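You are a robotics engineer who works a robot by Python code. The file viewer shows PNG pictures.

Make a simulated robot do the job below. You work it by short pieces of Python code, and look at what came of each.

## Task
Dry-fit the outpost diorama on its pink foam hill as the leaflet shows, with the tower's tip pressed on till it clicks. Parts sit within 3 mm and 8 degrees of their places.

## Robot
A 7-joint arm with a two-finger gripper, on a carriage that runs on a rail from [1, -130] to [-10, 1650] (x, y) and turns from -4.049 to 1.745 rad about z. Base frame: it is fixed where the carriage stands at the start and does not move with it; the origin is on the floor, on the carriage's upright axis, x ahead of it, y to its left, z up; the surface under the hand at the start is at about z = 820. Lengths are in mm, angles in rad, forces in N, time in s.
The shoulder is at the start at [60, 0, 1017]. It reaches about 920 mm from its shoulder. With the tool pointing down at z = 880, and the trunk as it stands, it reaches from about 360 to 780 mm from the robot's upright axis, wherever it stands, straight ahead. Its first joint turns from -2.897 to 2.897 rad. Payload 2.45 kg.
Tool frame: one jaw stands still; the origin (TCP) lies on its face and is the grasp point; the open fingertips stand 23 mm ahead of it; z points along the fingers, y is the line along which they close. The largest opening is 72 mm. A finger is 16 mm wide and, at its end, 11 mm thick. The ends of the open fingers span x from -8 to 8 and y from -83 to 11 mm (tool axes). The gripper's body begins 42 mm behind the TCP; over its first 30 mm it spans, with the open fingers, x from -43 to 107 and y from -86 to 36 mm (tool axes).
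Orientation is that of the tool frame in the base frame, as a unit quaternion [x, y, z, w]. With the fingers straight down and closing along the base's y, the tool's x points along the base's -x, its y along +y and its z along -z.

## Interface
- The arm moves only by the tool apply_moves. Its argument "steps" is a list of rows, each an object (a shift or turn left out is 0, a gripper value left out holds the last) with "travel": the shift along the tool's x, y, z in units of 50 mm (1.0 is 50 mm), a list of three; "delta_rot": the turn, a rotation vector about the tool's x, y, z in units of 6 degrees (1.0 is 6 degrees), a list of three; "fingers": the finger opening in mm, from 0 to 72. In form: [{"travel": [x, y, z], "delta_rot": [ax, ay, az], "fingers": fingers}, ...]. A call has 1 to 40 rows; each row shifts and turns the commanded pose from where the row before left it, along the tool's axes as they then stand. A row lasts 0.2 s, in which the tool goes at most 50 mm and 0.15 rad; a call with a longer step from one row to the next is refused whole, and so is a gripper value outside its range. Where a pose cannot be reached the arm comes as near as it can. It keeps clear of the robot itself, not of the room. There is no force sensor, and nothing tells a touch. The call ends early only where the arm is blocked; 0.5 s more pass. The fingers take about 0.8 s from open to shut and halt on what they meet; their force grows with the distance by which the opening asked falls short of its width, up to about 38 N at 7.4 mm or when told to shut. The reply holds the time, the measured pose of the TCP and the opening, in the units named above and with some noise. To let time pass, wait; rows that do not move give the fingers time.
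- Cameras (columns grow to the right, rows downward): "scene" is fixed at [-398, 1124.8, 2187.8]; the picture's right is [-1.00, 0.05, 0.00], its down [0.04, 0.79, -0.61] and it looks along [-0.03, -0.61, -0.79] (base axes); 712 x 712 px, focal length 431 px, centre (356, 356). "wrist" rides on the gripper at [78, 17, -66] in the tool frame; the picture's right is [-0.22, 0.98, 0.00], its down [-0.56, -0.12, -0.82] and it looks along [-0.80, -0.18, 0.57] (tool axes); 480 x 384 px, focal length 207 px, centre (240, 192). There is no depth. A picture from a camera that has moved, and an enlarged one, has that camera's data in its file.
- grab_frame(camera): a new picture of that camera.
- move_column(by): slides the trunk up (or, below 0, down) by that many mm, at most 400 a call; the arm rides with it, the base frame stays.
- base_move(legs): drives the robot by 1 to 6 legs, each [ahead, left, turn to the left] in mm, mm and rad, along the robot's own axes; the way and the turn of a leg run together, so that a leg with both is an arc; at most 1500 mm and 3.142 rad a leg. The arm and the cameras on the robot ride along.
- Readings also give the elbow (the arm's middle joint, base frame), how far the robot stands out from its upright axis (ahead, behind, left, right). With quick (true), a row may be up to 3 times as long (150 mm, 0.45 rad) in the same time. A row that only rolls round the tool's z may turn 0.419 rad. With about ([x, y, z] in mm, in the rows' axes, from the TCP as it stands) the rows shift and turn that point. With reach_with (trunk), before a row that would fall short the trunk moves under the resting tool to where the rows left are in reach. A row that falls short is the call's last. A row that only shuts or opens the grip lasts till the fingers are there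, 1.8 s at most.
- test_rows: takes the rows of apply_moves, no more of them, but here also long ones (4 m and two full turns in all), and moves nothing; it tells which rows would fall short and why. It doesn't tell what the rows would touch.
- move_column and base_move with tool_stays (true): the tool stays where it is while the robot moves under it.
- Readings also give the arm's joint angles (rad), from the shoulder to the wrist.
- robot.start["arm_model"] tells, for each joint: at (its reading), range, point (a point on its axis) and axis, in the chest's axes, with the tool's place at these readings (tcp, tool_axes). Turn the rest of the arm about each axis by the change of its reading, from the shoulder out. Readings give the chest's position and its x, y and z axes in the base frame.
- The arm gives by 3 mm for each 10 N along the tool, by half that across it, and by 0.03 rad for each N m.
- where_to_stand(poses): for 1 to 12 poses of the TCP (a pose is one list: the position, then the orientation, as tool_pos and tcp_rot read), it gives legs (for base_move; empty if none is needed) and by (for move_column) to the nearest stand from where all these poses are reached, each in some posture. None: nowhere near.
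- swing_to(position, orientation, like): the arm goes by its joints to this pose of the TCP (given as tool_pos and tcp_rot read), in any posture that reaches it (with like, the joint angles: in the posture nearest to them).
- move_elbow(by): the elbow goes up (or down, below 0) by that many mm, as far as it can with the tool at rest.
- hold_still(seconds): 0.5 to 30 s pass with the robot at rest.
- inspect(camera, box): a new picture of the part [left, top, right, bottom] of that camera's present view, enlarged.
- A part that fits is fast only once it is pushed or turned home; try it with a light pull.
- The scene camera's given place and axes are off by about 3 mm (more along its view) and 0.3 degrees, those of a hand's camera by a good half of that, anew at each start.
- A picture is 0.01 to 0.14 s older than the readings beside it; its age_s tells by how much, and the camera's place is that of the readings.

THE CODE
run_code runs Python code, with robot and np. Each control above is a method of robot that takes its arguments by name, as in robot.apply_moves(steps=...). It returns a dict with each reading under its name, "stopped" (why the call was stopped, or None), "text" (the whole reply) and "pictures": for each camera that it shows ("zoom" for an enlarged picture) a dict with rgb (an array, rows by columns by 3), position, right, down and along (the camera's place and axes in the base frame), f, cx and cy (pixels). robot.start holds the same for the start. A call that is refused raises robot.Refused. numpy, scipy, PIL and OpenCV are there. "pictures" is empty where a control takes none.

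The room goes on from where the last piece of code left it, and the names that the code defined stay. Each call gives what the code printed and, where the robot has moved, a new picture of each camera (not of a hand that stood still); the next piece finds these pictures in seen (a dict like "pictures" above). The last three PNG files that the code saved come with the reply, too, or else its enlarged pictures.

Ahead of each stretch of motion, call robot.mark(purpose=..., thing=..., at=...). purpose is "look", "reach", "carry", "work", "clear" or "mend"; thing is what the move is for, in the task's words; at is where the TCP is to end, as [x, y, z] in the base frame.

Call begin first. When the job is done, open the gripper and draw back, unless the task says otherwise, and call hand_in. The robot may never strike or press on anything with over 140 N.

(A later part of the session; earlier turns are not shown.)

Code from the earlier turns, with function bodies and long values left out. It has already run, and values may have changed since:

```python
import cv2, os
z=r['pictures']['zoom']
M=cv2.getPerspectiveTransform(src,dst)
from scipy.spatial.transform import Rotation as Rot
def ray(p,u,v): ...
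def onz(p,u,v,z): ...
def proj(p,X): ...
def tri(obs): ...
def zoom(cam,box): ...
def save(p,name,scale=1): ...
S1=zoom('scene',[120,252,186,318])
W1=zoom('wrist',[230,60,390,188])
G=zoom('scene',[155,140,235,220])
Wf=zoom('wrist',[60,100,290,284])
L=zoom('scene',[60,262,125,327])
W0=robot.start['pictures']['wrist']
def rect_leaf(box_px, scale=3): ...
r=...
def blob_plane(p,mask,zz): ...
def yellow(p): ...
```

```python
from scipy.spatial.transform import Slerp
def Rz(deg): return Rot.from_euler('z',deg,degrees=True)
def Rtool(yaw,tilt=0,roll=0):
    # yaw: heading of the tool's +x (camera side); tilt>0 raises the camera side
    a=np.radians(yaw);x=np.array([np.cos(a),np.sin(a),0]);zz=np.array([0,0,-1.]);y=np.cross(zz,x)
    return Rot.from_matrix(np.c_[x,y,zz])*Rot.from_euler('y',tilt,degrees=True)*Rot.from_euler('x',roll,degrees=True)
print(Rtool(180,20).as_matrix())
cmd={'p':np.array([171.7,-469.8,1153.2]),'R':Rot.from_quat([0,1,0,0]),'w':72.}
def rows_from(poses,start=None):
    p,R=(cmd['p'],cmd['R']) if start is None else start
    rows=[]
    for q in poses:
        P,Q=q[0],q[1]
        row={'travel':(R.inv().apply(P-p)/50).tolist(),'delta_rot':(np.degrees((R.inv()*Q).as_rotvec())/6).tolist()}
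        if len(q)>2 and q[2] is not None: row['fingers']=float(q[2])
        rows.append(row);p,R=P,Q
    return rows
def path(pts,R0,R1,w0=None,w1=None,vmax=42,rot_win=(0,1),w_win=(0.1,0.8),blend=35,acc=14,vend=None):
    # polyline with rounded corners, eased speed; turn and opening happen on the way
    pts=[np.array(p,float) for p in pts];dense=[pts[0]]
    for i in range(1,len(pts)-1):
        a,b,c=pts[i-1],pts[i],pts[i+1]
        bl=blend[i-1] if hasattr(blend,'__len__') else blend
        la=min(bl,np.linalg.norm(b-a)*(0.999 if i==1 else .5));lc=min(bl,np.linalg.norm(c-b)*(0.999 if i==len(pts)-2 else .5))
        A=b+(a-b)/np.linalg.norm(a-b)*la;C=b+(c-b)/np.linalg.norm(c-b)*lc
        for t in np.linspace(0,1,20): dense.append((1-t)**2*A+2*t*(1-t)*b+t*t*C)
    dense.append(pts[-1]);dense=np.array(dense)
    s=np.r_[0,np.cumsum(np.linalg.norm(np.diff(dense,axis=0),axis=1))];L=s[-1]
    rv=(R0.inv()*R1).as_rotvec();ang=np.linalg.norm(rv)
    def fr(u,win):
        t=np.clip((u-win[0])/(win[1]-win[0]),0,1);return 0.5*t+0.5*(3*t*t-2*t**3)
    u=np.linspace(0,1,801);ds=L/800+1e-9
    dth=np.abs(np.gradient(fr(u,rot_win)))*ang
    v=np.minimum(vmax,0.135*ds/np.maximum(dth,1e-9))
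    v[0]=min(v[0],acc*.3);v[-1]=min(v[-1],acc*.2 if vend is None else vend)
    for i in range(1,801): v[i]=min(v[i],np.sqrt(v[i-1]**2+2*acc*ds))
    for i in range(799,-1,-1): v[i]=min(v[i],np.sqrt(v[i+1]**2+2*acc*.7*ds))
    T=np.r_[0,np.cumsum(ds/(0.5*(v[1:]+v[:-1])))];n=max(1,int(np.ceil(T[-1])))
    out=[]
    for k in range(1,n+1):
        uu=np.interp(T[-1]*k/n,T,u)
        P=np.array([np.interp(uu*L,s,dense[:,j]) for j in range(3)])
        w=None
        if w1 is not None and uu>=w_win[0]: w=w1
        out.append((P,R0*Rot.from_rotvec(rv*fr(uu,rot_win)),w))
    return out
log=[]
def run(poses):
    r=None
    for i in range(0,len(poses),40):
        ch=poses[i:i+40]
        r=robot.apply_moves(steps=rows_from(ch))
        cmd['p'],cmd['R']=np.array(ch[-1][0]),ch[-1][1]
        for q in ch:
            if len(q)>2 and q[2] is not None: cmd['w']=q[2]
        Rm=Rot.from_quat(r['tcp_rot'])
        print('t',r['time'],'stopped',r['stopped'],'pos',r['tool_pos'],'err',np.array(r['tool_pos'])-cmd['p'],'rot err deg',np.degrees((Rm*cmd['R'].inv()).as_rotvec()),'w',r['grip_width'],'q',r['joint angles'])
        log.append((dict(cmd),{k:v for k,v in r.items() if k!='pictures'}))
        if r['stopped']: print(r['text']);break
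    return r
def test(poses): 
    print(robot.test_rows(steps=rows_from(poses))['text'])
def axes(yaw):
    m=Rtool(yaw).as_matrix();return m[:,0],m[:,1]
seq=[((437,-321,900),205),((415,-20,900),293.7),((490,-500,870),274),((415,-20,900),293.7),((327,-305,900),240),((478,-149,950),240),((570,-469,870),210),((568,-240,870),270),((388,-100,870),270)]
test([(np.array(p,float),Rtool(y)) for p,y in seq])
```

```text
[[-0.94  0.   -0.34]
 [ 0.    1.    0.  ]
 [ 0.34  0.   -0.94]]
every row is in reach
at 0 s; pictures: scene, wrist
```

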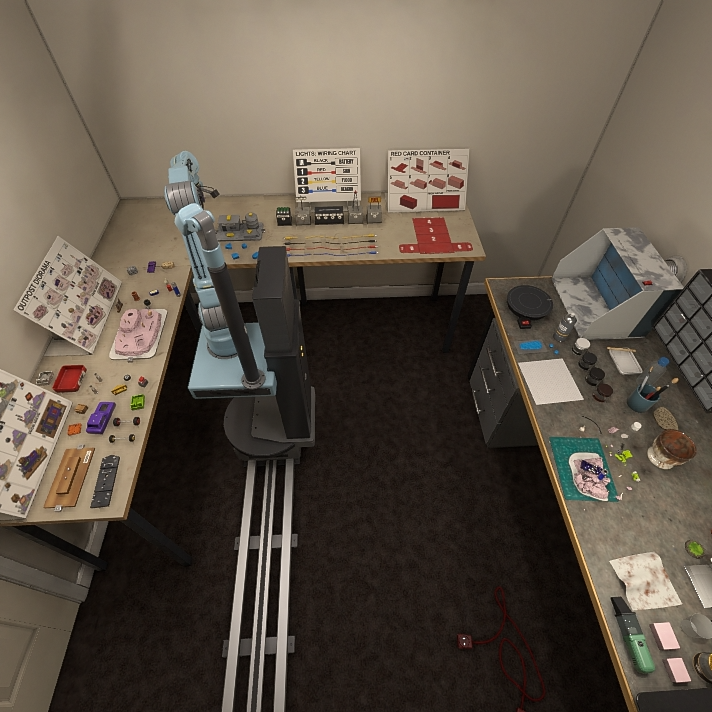

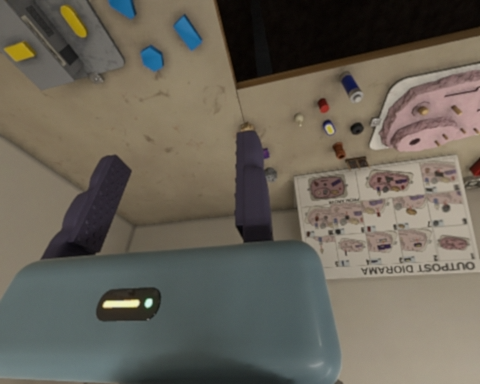

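```python
import time,pickle
def mosaic(cam,box,k=6):
    tw,th=(80,64) if cam=='wrist' else (118,118)
    W_,H_=(480,384) if cam=='wrist' else (712,712)
    x0,y0,x1,y1=[int(round(b)) for b in box]
    x0=max(0,x0);y0=max(0,y0);x1=min(W_,x1);y1=min(H_,y1)
    out=np.zeros(((y1-y0)*k,(x1-x0)*k,3),np.float32);wt=np.zeros(out.shape[:2],np.float32)
    nx=int(np.ceil((x1-x0-4)/(tw-4)));ny=int(np.ceil((y1-y0-4)/(th-4)))
    f0=207.3 if cam=='wrist' else 431.2;c0=(W_/2,H_/2)
    for ya in np.linspace(y0,max(y0,y1-th),max(ny,1)):
        for xa in np.linspace(x0,max(x0,x1-tw),max(nx,1)):
            xa=int(min(round(xa),W_-tw));ya=int(min(round(ya),H_-th))
            Z=zoom(cam,[xa,ya,xa+tw,ya+th])
            s=Z['rgb'].shape[1]/tw
            A=np.float32([[k/s,0,(xa-x0)*k+0.5*k/s-0.5],[0,k/s,(ya-y0)*k+0.5*k/s-0.5]])
            assert abs((c0[0]-xa)*s-Z['cx'])<0.3 and abs((c0[1]-ya)*s-Z['cy'])<0.3,(Z['cx'],Z['cy'],xa,ya,s)
            m=np.zeros(Z['rgb'].shape[:2],np.float32)+1e-3;m[5:-5,5:-5]=1
            m=cv2.warpAffine(m,A,out.shape[1::-1])
            out+=cv2.warpAffine(Z['rgb'].astype(np.float32),A,out.shape[1::-1],flags=cv2.INTER_CUBIC,borderMode=cv2.BORDER_REPLICATE)*m[...,None];wt+=m
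    P={a:b for a,b in Z.items() if a!='rgb'}
    P.update(rgb=np.clip(out/np.maximum(wt,1e-6)[...,None],0,255).astype(np.uint8),f=Z['f']/s*k,cx=(c0[0]-x0)*k,cy=(c0[1]-y0)*k,cam=cam)
    return P
V={}
t=time.time()
V['s0']=mosaic('scene',[60,240,200,375])
V['w0']=mosaic('wrist',[230,50,480,270])
print(time.time()-t,V['s0']['f'],V['w0']['f'])
save(V['w0'],'a.png');save(V['s0'],'b.png')
```

```text
23.04952573776245 2587.0837078651684 1243.8
at 0 s; pictures: a.png, b.png
```

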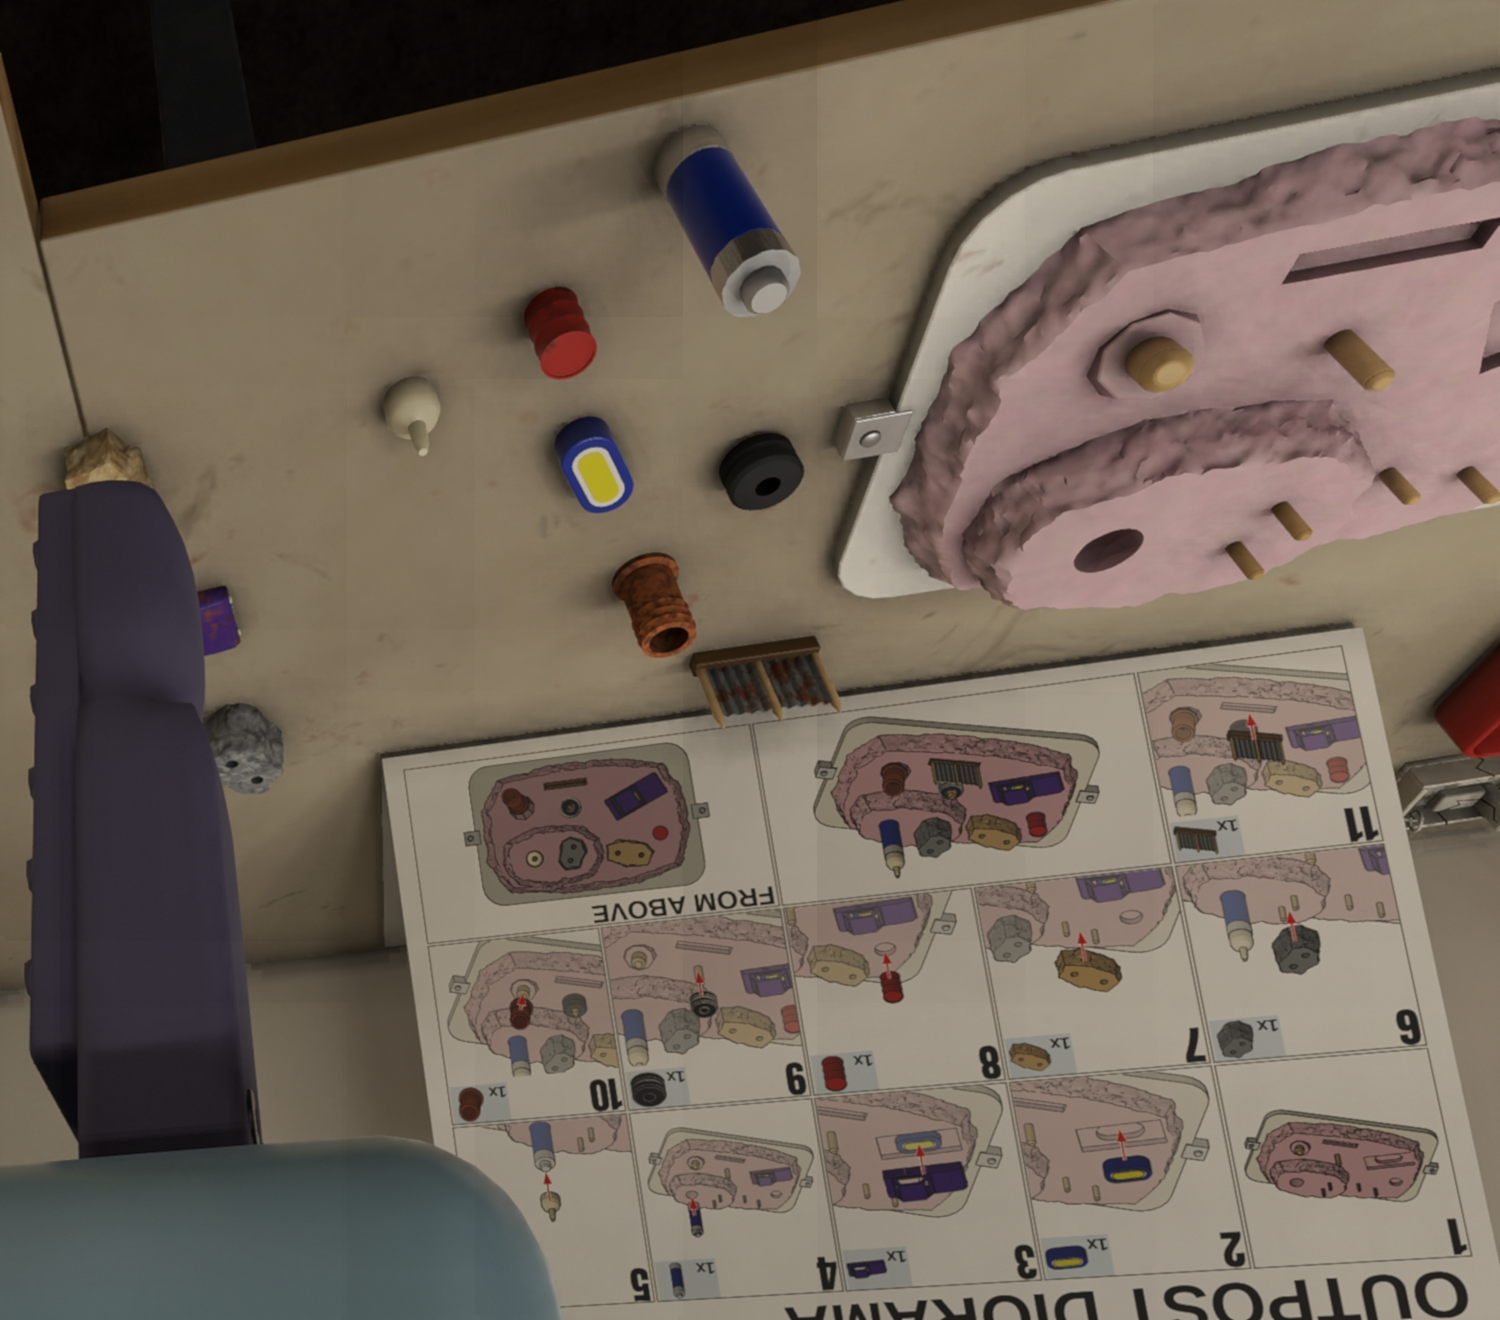

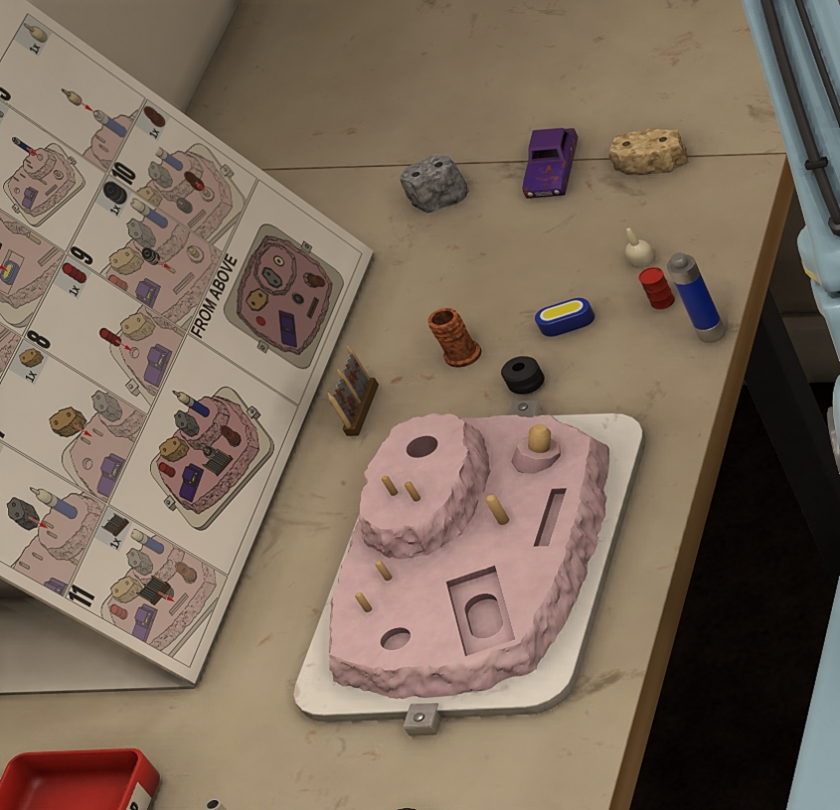

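```python
xh,yh=axes(204.7)
hov=np.array([436,-321,893.])+yh*12
robot.mark(purpose='reach',thing='blue and yellow light (leaflet step 2)',at=[float(hov[0]),float(hov[1]),851])
ps=path([cmd['p'],hov+[0,0,90],hov],cmd['R'],Rtool(204.7),w1=34,blend=70,rot_win=(0,0.8),w_win=(0.2,1))
print(len(ps));r=run(ps)
print(r['text'])
```

```text
14
t 3.3 stopped None pos [432.9, -311.2, 893.1] err [ 1.91 -1.1   0.1 ] rot err deg [ 0.    0.   -0.21] w 33.9 q [0.789, 0.639, 0.126, 1.909, -0.314, 0.702, -1.187]
time: 3.3
tool_pos: [432.9, -311.2, 893.1]
tcp_rot: [-0.212, 0.977, 0.0, 0.0]
grip_width: 33.9
joint angles: [0.789, 0.639, 0.126, 1.909, -0.314, 0.702, -1.187]
elbow: [253.8, -189.5, 1318.9]
joints allow a turn about the tool's z of: [6.283, -2.269]
trunk travel left (down, up): [-500.0, 90.0]
robot x, y, heading: [1.9, -2.0, -0.005]
stands out: [497.0, 228.0, 1861.0, 392.0]
chest position: [0.7, 0.5, 1017.3]
chest axes: [[1.0, 0.0, 0.0001], [0.0, 1.0, 0.0], [-0.0001, 0.0, 1.0]]
at 3 s; pictures: scene, wrist
```

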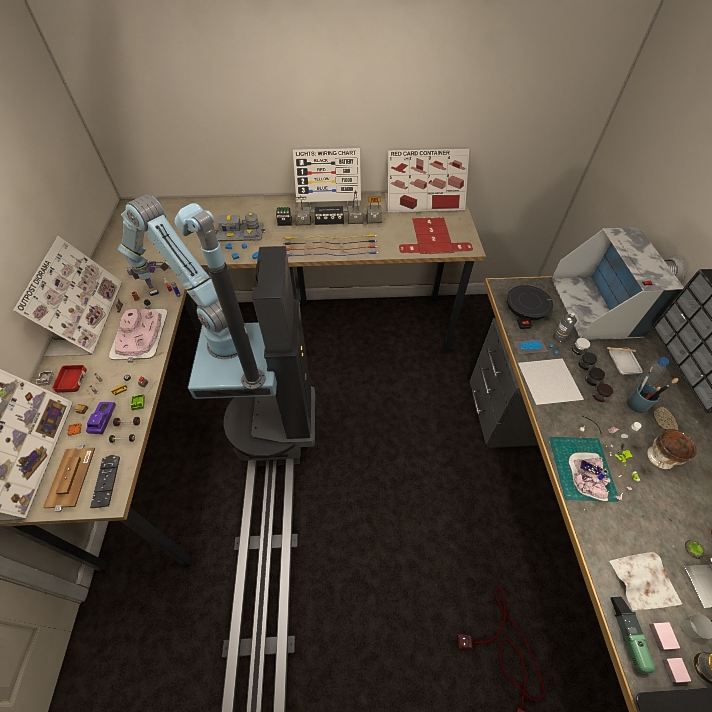

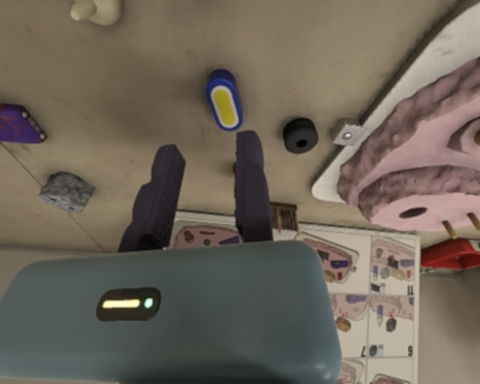

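```python
print({a:b for a,b in seen['wrist'].items() if a!='rgb'})
print({a:b for a,b in robot.grab_frame(camera='wrist')['pictures']['wrist'].items() if a!='rgb'})
V['w1']=mosaic('wrist',[0,0,480,384])
V['s1']=mosaic('scene',[100,220,200,330])
save(V['w1'],'a.png',0.6);save(V['s1'],'b.png',2)
print(V['w1']['position'],cmd['p']+cmd['R'].apply([78,17,-66]))
```

```text
{'position': array([ 353.9, -328.5,  959.5]), 'right': array([-0.21,  0.98,  0.  ]), 'down': array([0.56, 0.12, 0.82]), 'along': array([ 0.8 ,  0.17, -0.57]), 'f': 207.3, 'cx': 240.0, 'cy': 192.0, 'age_s': 0.037}
{'position': array([ 353.9, -328.5,  959.5]), 'right': array([-0.21,  0.98,  0.  ]), 'down': array([0.56, 0.12, 0.82]), 'along': array([ 0.8 ,  0.17, -0.57]), 'f': 207.3, 'cx': 240.0, 'cy': 192.0, 'age_s': 0.037}
[ 353.9 -328.5  959.5] [ 353.02 -327.25  959.  ]
at 3 s; pictures: a.png, b.png
```

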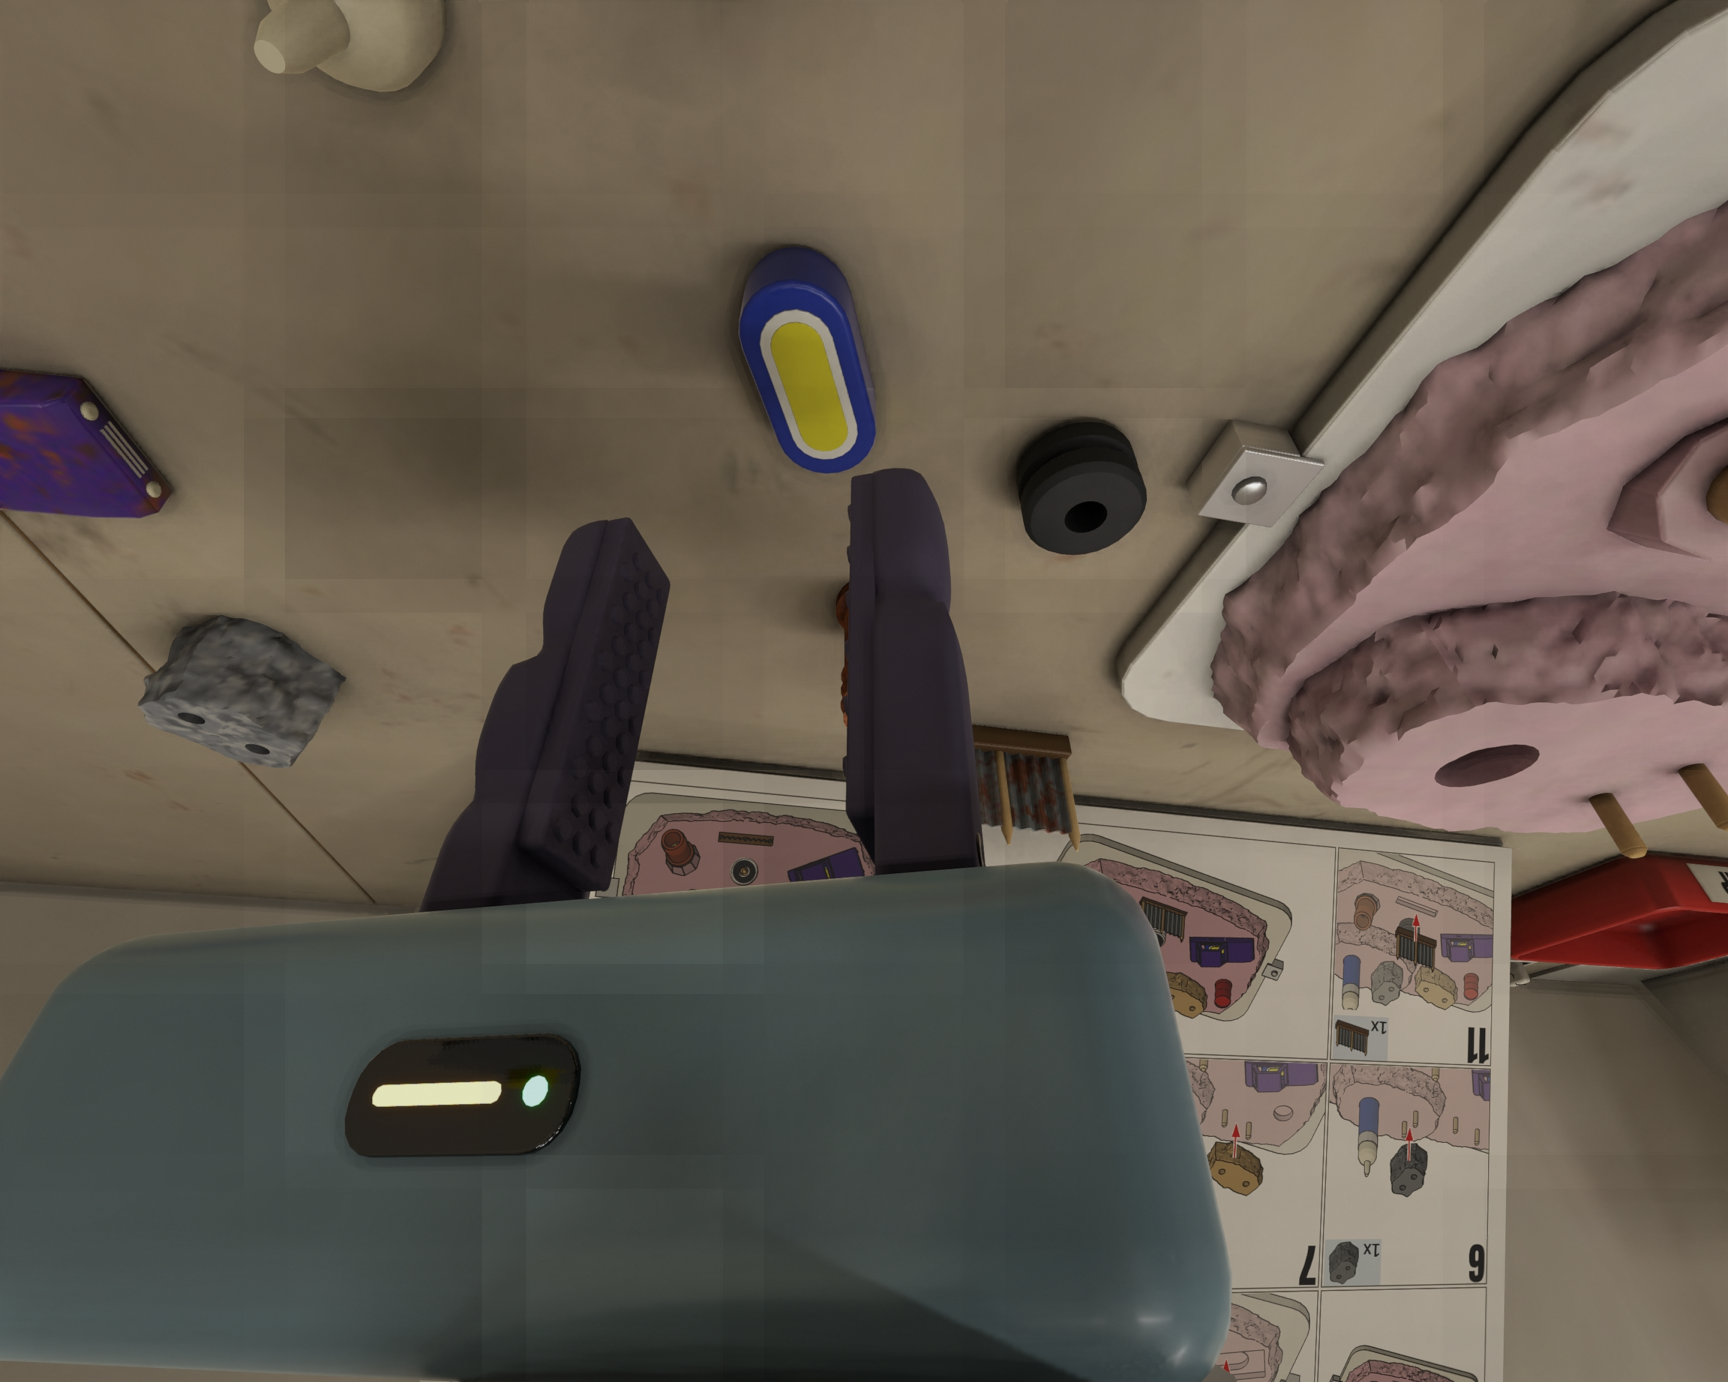

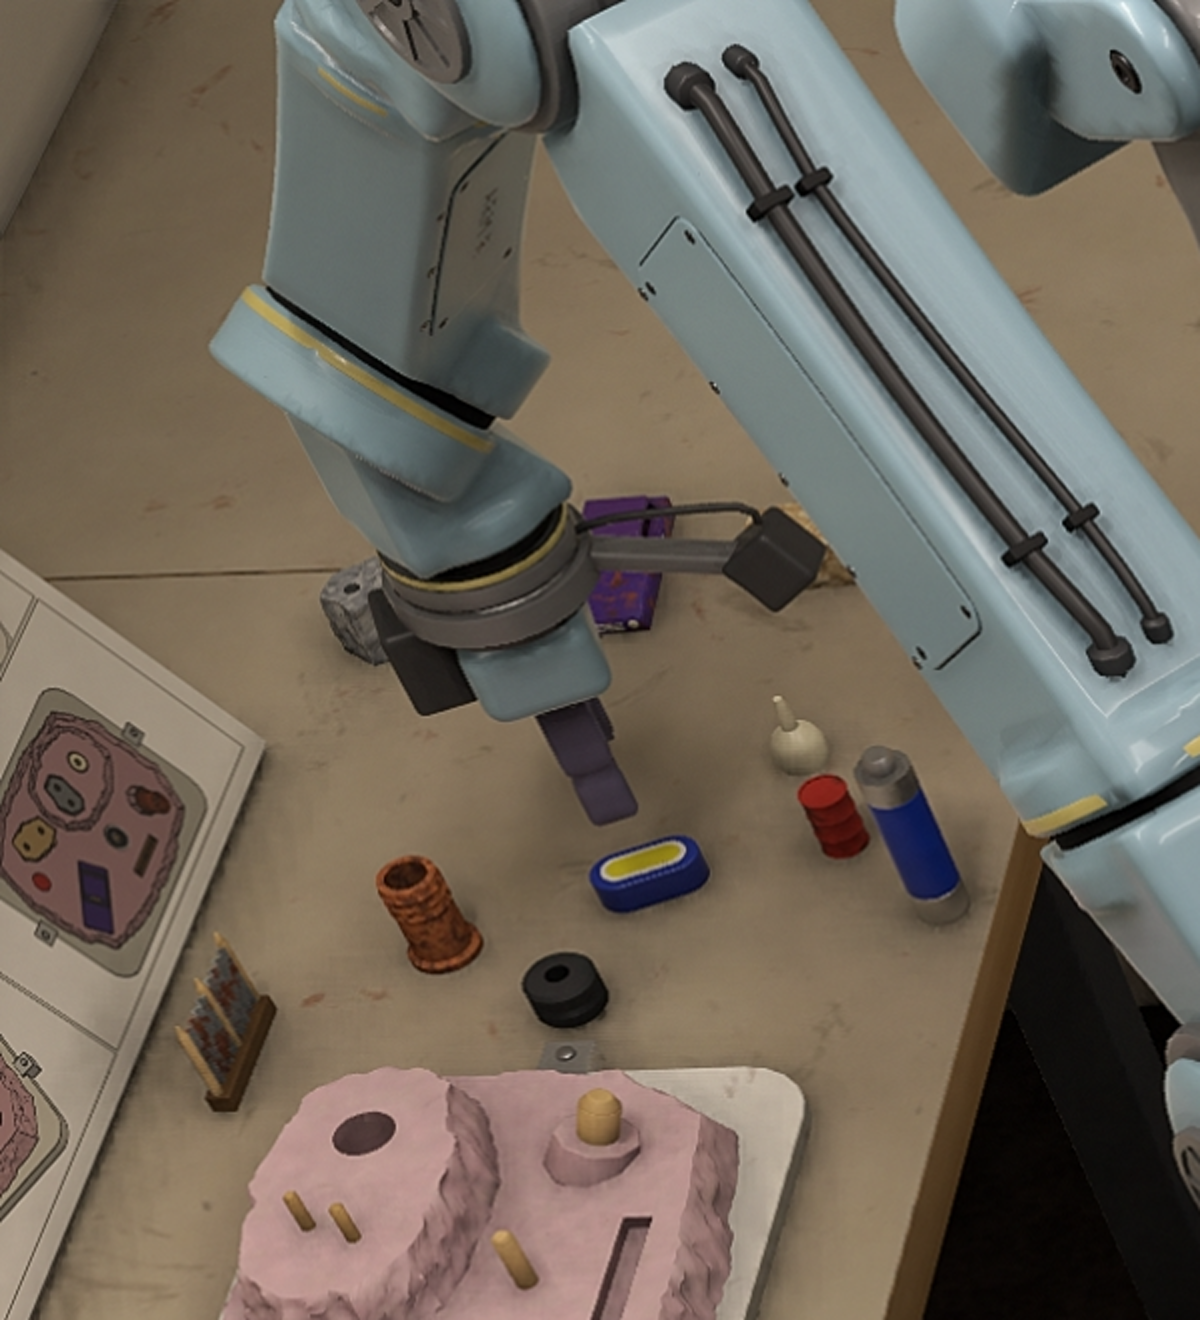

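```python
from scipy.optimize import least_squares
from scipy import ndimage as ndi
_mos=mosaic
def mosaic(cam,box,k=6):
    tw,th=(80,64) if cam=='wrist' else (118,118)
    W_,H_=(480,384) if cam=='wrist' else (712,712)
    full=robot.grab_frame(camera=cam)['pictures'][cam]['rgb'].astype(np.float32)
    x0,y0,x1,y1=[int(round(b)) for b in box]
    x0=max(0,x0);y0=max(0,y0);x1=min(W_,x1);y1=min(H_,y1)
    out=np.zeros(((y1-y0)*k,(x1-x0)*k,3),np.float32);wt=np.zeros(out.shape[:2],np.float32)
    nx=int(np.ceil((x1-x0-6)/(tw-6)));ny=int(np.ceil((y1-y0-6)/(th-6)))
    c0=(W_/2,H_/2)
    for ya in np.linspace(y0,max(y0,y1-th),max(ny,1)):
        for xa in np.linspace(x0,max(x0,x1-tw),max(nx,1)):
            xa=int(min(round(xa),W_-tw));ya=int(min(round(ya),H_-th))
            Z=zoom(cam,[xa,ya,xa+tw,ya+th])
            s=Z['rgb'].shape[1]/tw
            A=np.float32([[k/s,0,(xa-x0)*k+0.5*k/s-0.5],[0,k/s,(ya-y0)*k+0.5*k/s-0.5]])
            assert abs((c0[0]-xa)*s-Z['cx'])<0.3 and abs((c0[1]-ya)*s-Z['cy'])<0.3,(Z['cx'],Z['cy'],xa,ya,s)
            h_,w_=Z['rgb'].shape[:2]
            m=np.minimum(np.minimum(np.arange(h_),np.arange(h_)[::-1])[:,None],np.minimum(np.arange(w_),np.arange(w_)[::-1])[None]).astype(np.float32)
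            m=np.clip((m-2)/30,1e-3,1)
            g=full[ya:ya+th,xa:xa+tw].mean()/Z['rgb'].mean()
            m=cv2.warpAffine(m,A,out.shape[1::-1])
            out+=cv2.warpAffine(Z['rgb'].astype(np.float32)*g,A,out.shape[1::-1],flags=cv2.INTER_CUBIC,borderMode=cv2.BORDER_REPLICATE)*m[...,None];wt+=m
    P={a:b for a,b in Z.items() if a!='rgb'}
    P.update(rgb=np.clip(out/np.maximum(wt,1e-6)[...,None],0,255).astype(np.uint8),f=(207.3 if cam=='wrist' else 431.18)*k,cx=(c0[0]-x0)*k,cy=(c0[1]-y0)*k,cam=cam)
    return P
V['w1']=mosaic('wrist',[0,0,480,384])
CAL={'scene':np.zeros(6),'wrist':np.zeros(6),'view':{}}
def Rnom(p):
    U,_,Vt=np.linalg.svd(np.c_[p['right'],p['down'],p['along']]);return U@Vt
def cor(name,cal=None):
    cal=cal or CAL;p=V[name]
    if 'R0' not in p: p['R0']=Rnom(p)
    d=cal[p['cam']];R=p['R0'];pos=p['position']+R@d[:3];R=R@Rot.from_rotvec(d[3:]*1e-3).as_matrix()
    e=cal['view'].get(name)
    if e is not None: pos=pos+e[:3];R=Rot.from_rotvec(e[3:]*1e-3).as_matrix()@R
    return dict(rgb=p['rgb'],f=p['f'],cx=p['cx'],cy=p['cy'],position=pos,right=R[:,0],down=R[:,1],along=R[:,2],cam=p['cam'],name=name)
def ortho(p,O,ex,ey,nx,ny,res,src=None):
    i,j=np.meshgrid(np.arange(nx),np.arange(ny))
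    X=np.asarray(O,float)+i[...,None]*res*np.asarray(ex,float)+j[...,None]*res*np.asarray(ey,float)
    uv=proj(p,X)-0.5
    uv[((X-p['position'])@p['along'])<1]=-100
    return cv2.remap(p['rgb'] if src is None else src,uv[...,0].astype(np.float32),uv[...,1].astype(np.float32),cv2.INTER_CUBIC)
def top(name,x0,x1,y0,y1,zz,res=0.25):
    # seen from above as on the leaflet: up is +x, left is +y
    p=cor(name) if isinstance(name,str) else name
    return ortho(p,[x1,y1,zz],[0,-1,0],[-1,0,0],int((y1-y0)/res),int((x1-x0)/res),res)
ims=[top(n,300,620,-540,60,820,0.5) for n in ['s0','w0','w1']]
save(np.vstack(ims),'a.png')
LO=np.array([600.5,19,827.6]);Lex=np.array([0,-1.,0]);Ley=np.array([0.507,0,0.862])
ims=[ortho(cor(n),LO+Ley*300,Lex,-Ley,840,600,0.5) for n in ['s0','w0','w1']]
save(np.vstack(ims),'b.png')
```

```text
at 3 s; pictures: a.png, b.png
```

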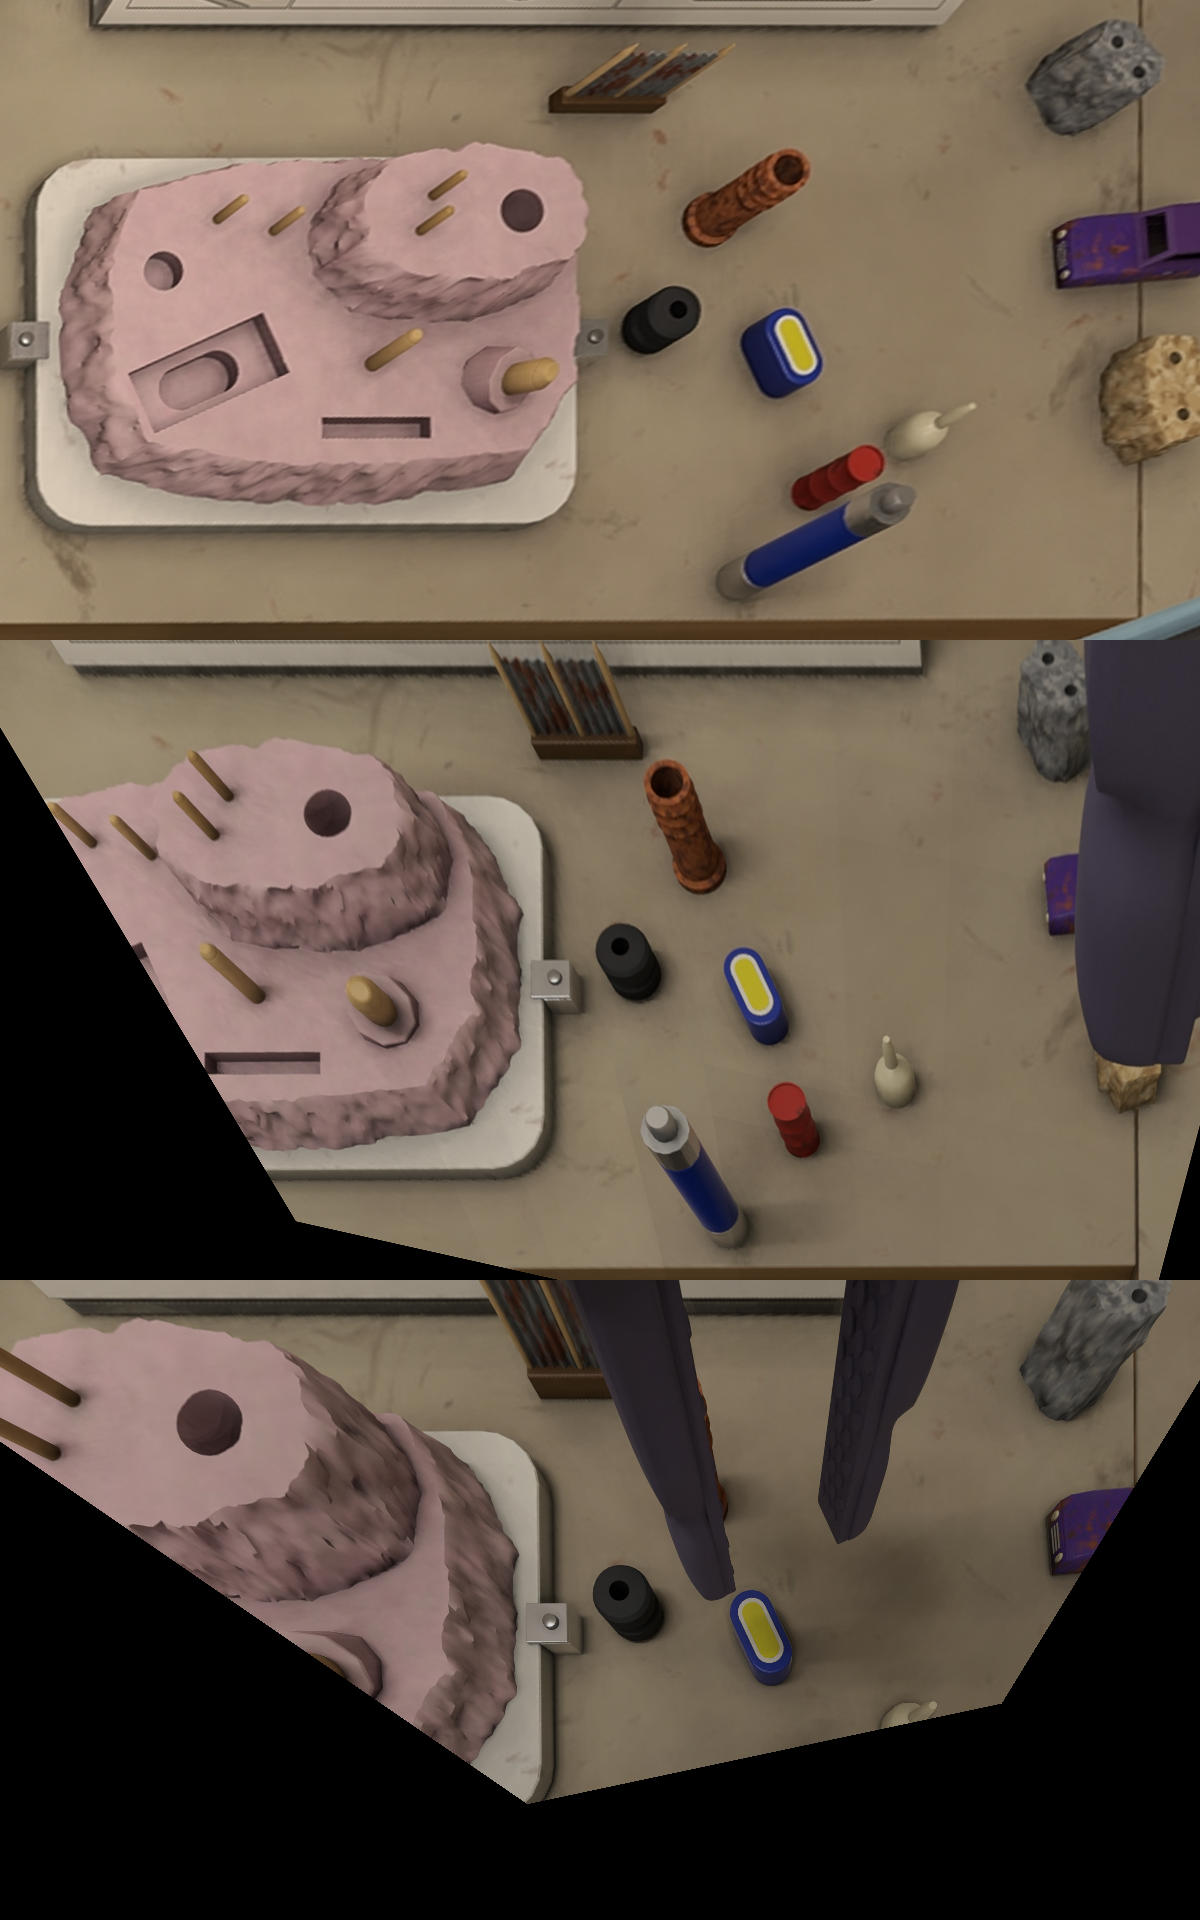

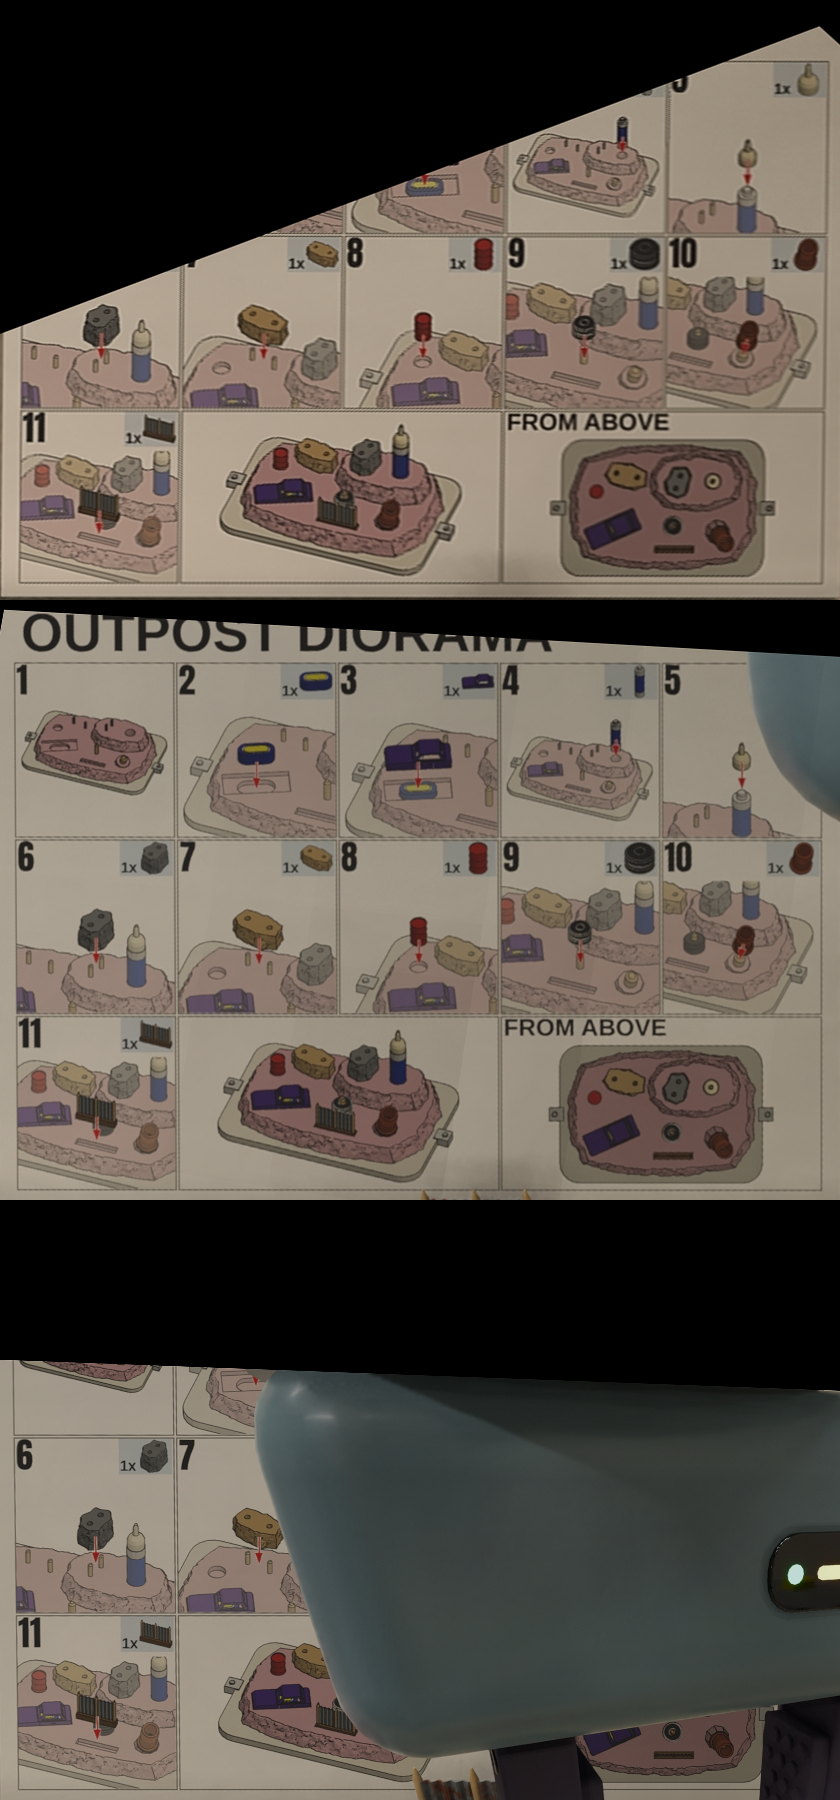

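```python
from scipy.sparse import lil_matrix
AN=[]
def feat(im,s1,s2):
    g=np.log(im.astype(np.float32)+8);g=g[...,0]*0.2+g[...,1]*0.4+g[...,2]*0.4
    return cv2.GaussianBlur(g,(0,0),s1)-cv2.GaussianBlur(g,(0,0),s2)
def add_anchor(X,ex,ey,h,ref,kind,name=None,until=None):
    AN.append(dict(X=np.array(X,float),ex=np.array(ex,float),ey=np.array(ey,float),h=h,ref=ref,kind=kind,name=name,obs={ref:proj(cor(ref),X)},until=until))
def patch(p,X,ex,ey,h,res):
    n=int(round(h/res));pad=12
    im=ortho(p,X-(n+pad)*res*(ex+ey),ex,ey,2*(n+pad)+1,2*(n+pad)+1,res)
    return im,pad
def visible(p,X,ex,ey,h):
    c=np.array([X+a*h*ex+b*h*ey for a in(-1,1) for b in(-1,1)])
    if ((c-p['position'])@p['along']).min()<20: return False
    uv=proj(p,c);return uv.min()>2 and uv[:,0].max()<p['rgb'].shape[1]-2 and uv[:,1].max()<p['rgb'].shape[0]-2
def match(a,name,search=5,thr=0.7,res=0.25):
    pr,p=cor(a['ref']),cor(name);ex,ey=a['ex'],a['ey'];nrm=np.cross(ex,ey)
    d=ray(pr,*a['obs'][a['ref']]);X=pr['position']+d*((a['X']-pr['position'])@nrm)/(d@nrm)
    if not visible(p,X,ex,ey,a['h']+1): return None
    d2=X-p['position']
    if abs(d2@nrm)/np.linalg.norm(d2)<0.25: return None
    T,pad=patch(pr,X,ex,ey,a['h'],res);I,_=patch(p,X,ex,ey,a['h']+search,res)
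    s1=2.5 if a['kind']!='obj' else 1.5
    T=feat(T,s1,12)[pad:-pad,pad:-pad];I=feat(I,s1,12)[pad:-pad,pad:-pad]
    C=cv2.matchTemplate(I,T,cv2.TM_CCOEFF_NORMED);j,i=np.unravel_index(C.argmax(),C.shape)
    if C[j,i]<thr or min(i,j)==0 or i==C.shape[1]-1 or j==C.shape[0]-1: return None
    g=np.array([C[j,i+1]-C[j,i-1],C[j+1,i]-C[j-1,i]])/2
    Hs=np.array([[C[j,i+1]+C[j,i-1]-2*C[j,i],(C[j+1,i+1]+C[j-1,i-1]-C[j+1,i-1]-C[j-1,i+1])/4],[0,C[j+1,i]+C[j-1,i]-2*C[j,i]]]);Hs[1,0]=Hs[0,1]
    ev=np.linalg.eigvalsh(-Hs)
    if ev[0]<=0 or ev[0]/ev[1]<0.12: return None
    o=-np.linalg.solve(Hs,g)+[i,j]-(np.array(C.shape[::-1])-1)/2
    return proj(p,X+res*(o[0]*ex+o[1]*ey))
def match_view(name,search=5,thr=0.7):
    n=0
    for a in AN:
        if a['ref']==name or (a['until'] and name not in a['until']): continue
        m=match(a,name,search,thr)
        if m is None: a['obs'].pop(name,None)
        else: a['obs'][name]=m;n+=1
    return n
def auto_anchors(ref,O,ex,ey,w,hh,kind,h,mind,nmax,mask=None,q=0.02):
    p=cor(ref);res=0.5;ex=np.array(ex,float);ey=np.array(ey,float);O=np.array(O,float)
    im=ortho(p,O,ex,ey,int(w/res),int(hh/res),res);F=feat(im,1.2,6)
    if kind=='table':
        f=im.astype(float);s=f.sum(2)+1;bad=(abs(f[...,0]/s-0.39)>0.035)|(abs(f[...,2]/s-0.27)>0.035)|(s<200)|(abs(F)>0.13)
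    else: bad=im.sum(2)<15
    ok=cv2.erode((~bad).astype(np.uint8),np.ones((int(2*h/res)+5,)*2,np.uint8))
    c=cv2.goodFeaturesToTrack(F,nmax,q,mind/res,mask=ok,blockSize=11)
    n=0
    for u,v in ([] if c is None else c[:,0]):
        X=O+res*(u*ex+v*ey)
        if visible(p,X,ex,ey,h+3) and all(np.linalg.norm(X-a['X'])>mind*.8 for a in AN if a['kind']==kind and len(a['obs'])>1): add_anchor(X,ex,ey,h,ref,kind);n+=1
    return n
ZT=[820.]
def BA(sig_t=0.25,sig_r=0.4,verbose=True):
    an=[a for a in AN if len(a['obs'])>1];names=sorted({n for a in an for n in a['obs']});wn=[n for n in names if V[n]['cam']=='wrist']
    x0=np.r_[CAL['scene'],CAL['wrist'],ZT[0],np.concatenate([CAL['view'].get(n,np.zeros(6)) for n in wn]),np.concatenate([a['X'] for a in an])]
    o=13+6*len(wn);idx={n:[i for i,a in enumerate(an) if n in a['obs']] for n in names};uv={n:np.array([an[i]['obs'][n] for i in idx[n]]) for n in names}
    tb=[i for i,a in enumerate(an) if a['kind']=='table']
    sg={}
    for n in names:
        p=cor(n);dist=np.linalg.norm(np.array([an[i]['X'] for i in idx[n]])-p['position'],axis=1)
        sg[n]=np.hypot(0.25,np.array([0.2 if an[i]['kind']=='table' else 0.12 for i in idx[n]])*p['f']/dist)[:,None]
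    def unpack(x): return {'scene':x[:6],'wrist':x[6:12],'view':{n:x[13+6*i:19+6*i] for i,n in enumerate(wn)}},x[o:].reshape(-1,3)
    def rob(e): 
        n2=(e**2).sum(1,keepdims=True)+1e-12;return e*np.sqrt(4*np.log1p(n2/4)/n2)
    def res(x):
        cal,X=unpack(x);out=[rob((proj(cor(n,cal),X[idx[n]])-uv[n])/sg[n]).ravel() for n in names]
        out+=[x[:6]/[3,3,5,5,5,5],x[6:12]/[1.7,1.7,2.5,3,3,3],[(x[12]-820)/2],x[13:o]/np.tile([sig_t]*3+[sig_r]*3,len(wn)),rob(((X[tb,2]-x[12])/0.1)[:,None]).ravel()]
        return np.concatenate(out)
    r0=res(x0);S=lil_matrix((len(r0),len(x0)),dtype=int);k=0
    for n in names:
        for i in idx[n]:
            S[k:k+2,o+3*i:o+3*i+3]=1
            if n in wn: S[k:k+2,6:12]=1;j=wn.index(n);S[k:k+2,13+6*j:19+6*j]=1
            else: S[k:k+2,:6]=1
            k+=2
    for j in range(o): S[k,j]=1;k+=1
    for i in tb: S[k,12]=1;S[k,o+3*i+2]=1;k+=1
    from scipy.optimize._numdiff import approx_derivative,group_columns
    from scipy.sparse.linalg import spsolve
    import scipy.sparse as sp
    S=S.tocsr();gr=group_columns(S);x=x0.copy();lam=1e-3;c=r0@r0
    for it in range(60):
        r_=res(x);J=approx_derivative(res,x,method='2-point',abs_step=1e-4,sparsity=(S,gr),f0=r_).tocsc();A=(J.T@J).tocsc();g=J.T@r_
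        for _ in range(8):
            dx=-spsolve(A+lam*sp.identity(len(x),format='csc'),g);r2=res(x+dx)
            if r2@r2<c: break
            lam*=10
        else: break
        x+=dx;dc=c-r2@r2;c=r2@r2;lam=max(lam/10,1e-6)
        if dc<1e-2: break
    cal,X=unpack(x);CAL['scene']=cal['scene'].copy();CAL['wrist']=cal['wrist'].copy();CAL['view'].update({n:v.copy() for n,v in cal['view'].items()});ZT[0]=x[12]
    for a,Xa in zip(an,X): a['X']=Xa.copy()
    if verbose:
        cov=np.linalg.inv(A.toarray());sd=np.sqrt(np.diag(cov))
        print('cost',round(c),'n',len(r0),'scene',CAL['scene'],'wrist',CAL['wrist'],'sd',sd[6:12],'zt %.2f +- %.2f'%(ZT[0],sd[12]))
        for n in names:
            e=np.linalg.norm(proj(cor(n),X[idx[n]])-uv[n],axis=1);print(' ',n,len(e),'med px %.2f'%np.median(e),'p90 %.2f'%np.percentile(e,90),CAL['view'].get(n,''))
print(auto_anchors('w0',LO+Ley*270+Lex*5,Lex,-Ley,410,262,'leaf',9,22,90))
print(auto_anchors('w0',[595,60,820],[0,-1,0],[-1,0,0],620,280,'table',8,12,60,q=0.005))
print(auto_anchors('w1',[595,60,820],[0,-1,0],[-1,0,0],620,280,'table',8,12,40,q=0.005))
ex_,ey_=[0,-1,0],[-1,0,0]
for nm,uv_,zz,h in [('light',(598,477),834.6,12),('tyre',(768,486),838.6,7),('towerhole',(1108,550),872.3,14),('clamp',(871,438),831.5,7),('grey1',(256,780),848,4),('grey2',(233,764),848,4)]:
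    add_anchor(onz(cor('w0'),*uv_,zz),ex_,ey_,h,'w0','obj',nm,until=['s0','w0','w1'] if nm!='clamp' else None)
for it in range(2):
    print([match_view(n,7 if it==0 else 3,0.6) for n in ['s0','w0','w1']])
    BA()
for a in AN:
    if a['kind']=='obj': print(a['name'],a['X'],list(a['obs']))
print(sum(len(a['obs'])>1 for a in AN if a['kind']=='table'))
```

```text
87
60
40
[122, 22, 51]
cost 146 n 752 scene [ 0.34 -0.34 -2.97 -0.04  2.18 -2.84] wrist [ 1.33 -0.36  0.13  0.62 -1.46  0.04] sd [1.16 1.23 1.49 0.64 1.52 1.04] zt 820.06 +- 1.36
  s0 122 med px 0.07 p90 0.21 
  w0 131 med px 0.08 p90 0.35 [ 0.07  0.02  0.02 -0.5  -0.23  0.49]
  w1 77 med px 0.24 p90 0.99 [-0.07 -0.02 -0.03  0.34  0.43 -0.52]
[119, 23, 51]
cost 102 n 744 scene [ 0.43 -0.44 -3.1  -0.08  2.17 -2.87] wrist [ 1.29 -0.38  0.13  0.59 -1.43  0.04] sd [1.16 1.23 1.49 0.65 1.52 1.04] zt 820.06 +- 1.36
  s0 119 med px 0.06 p90 0.20 
  w0 132 med px 0.08 p90 0.34 [ 0.07  0.02  0.02 -0.5  -0.25  0.48]
  w1 76 med px 0.24 p90 0.89 [-0.06 -0.02 -0.02  0.34  0.44 -0.5 ]
light [ 434.99 -320.23  833.58] ['w0', 'w1']
tyre [ 450.25 -258.31  836.97] ['w0', 's0', 'w1']
towerhole [ 476.1  -148.61  870.83] ['w0', 's0', 'w1']
clamp [ 441.12 -223.16  830.56] ['w0', 's0', 'w1']
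grey1 [ 574.9  -462.92  847.06] ['w0', 's0', 'w1']
grey2 [ 560.36 -472.44  846.95] ['w0', 's0', 'w1']
65
at 3 s; pictures: none, as the robot has not moved
```

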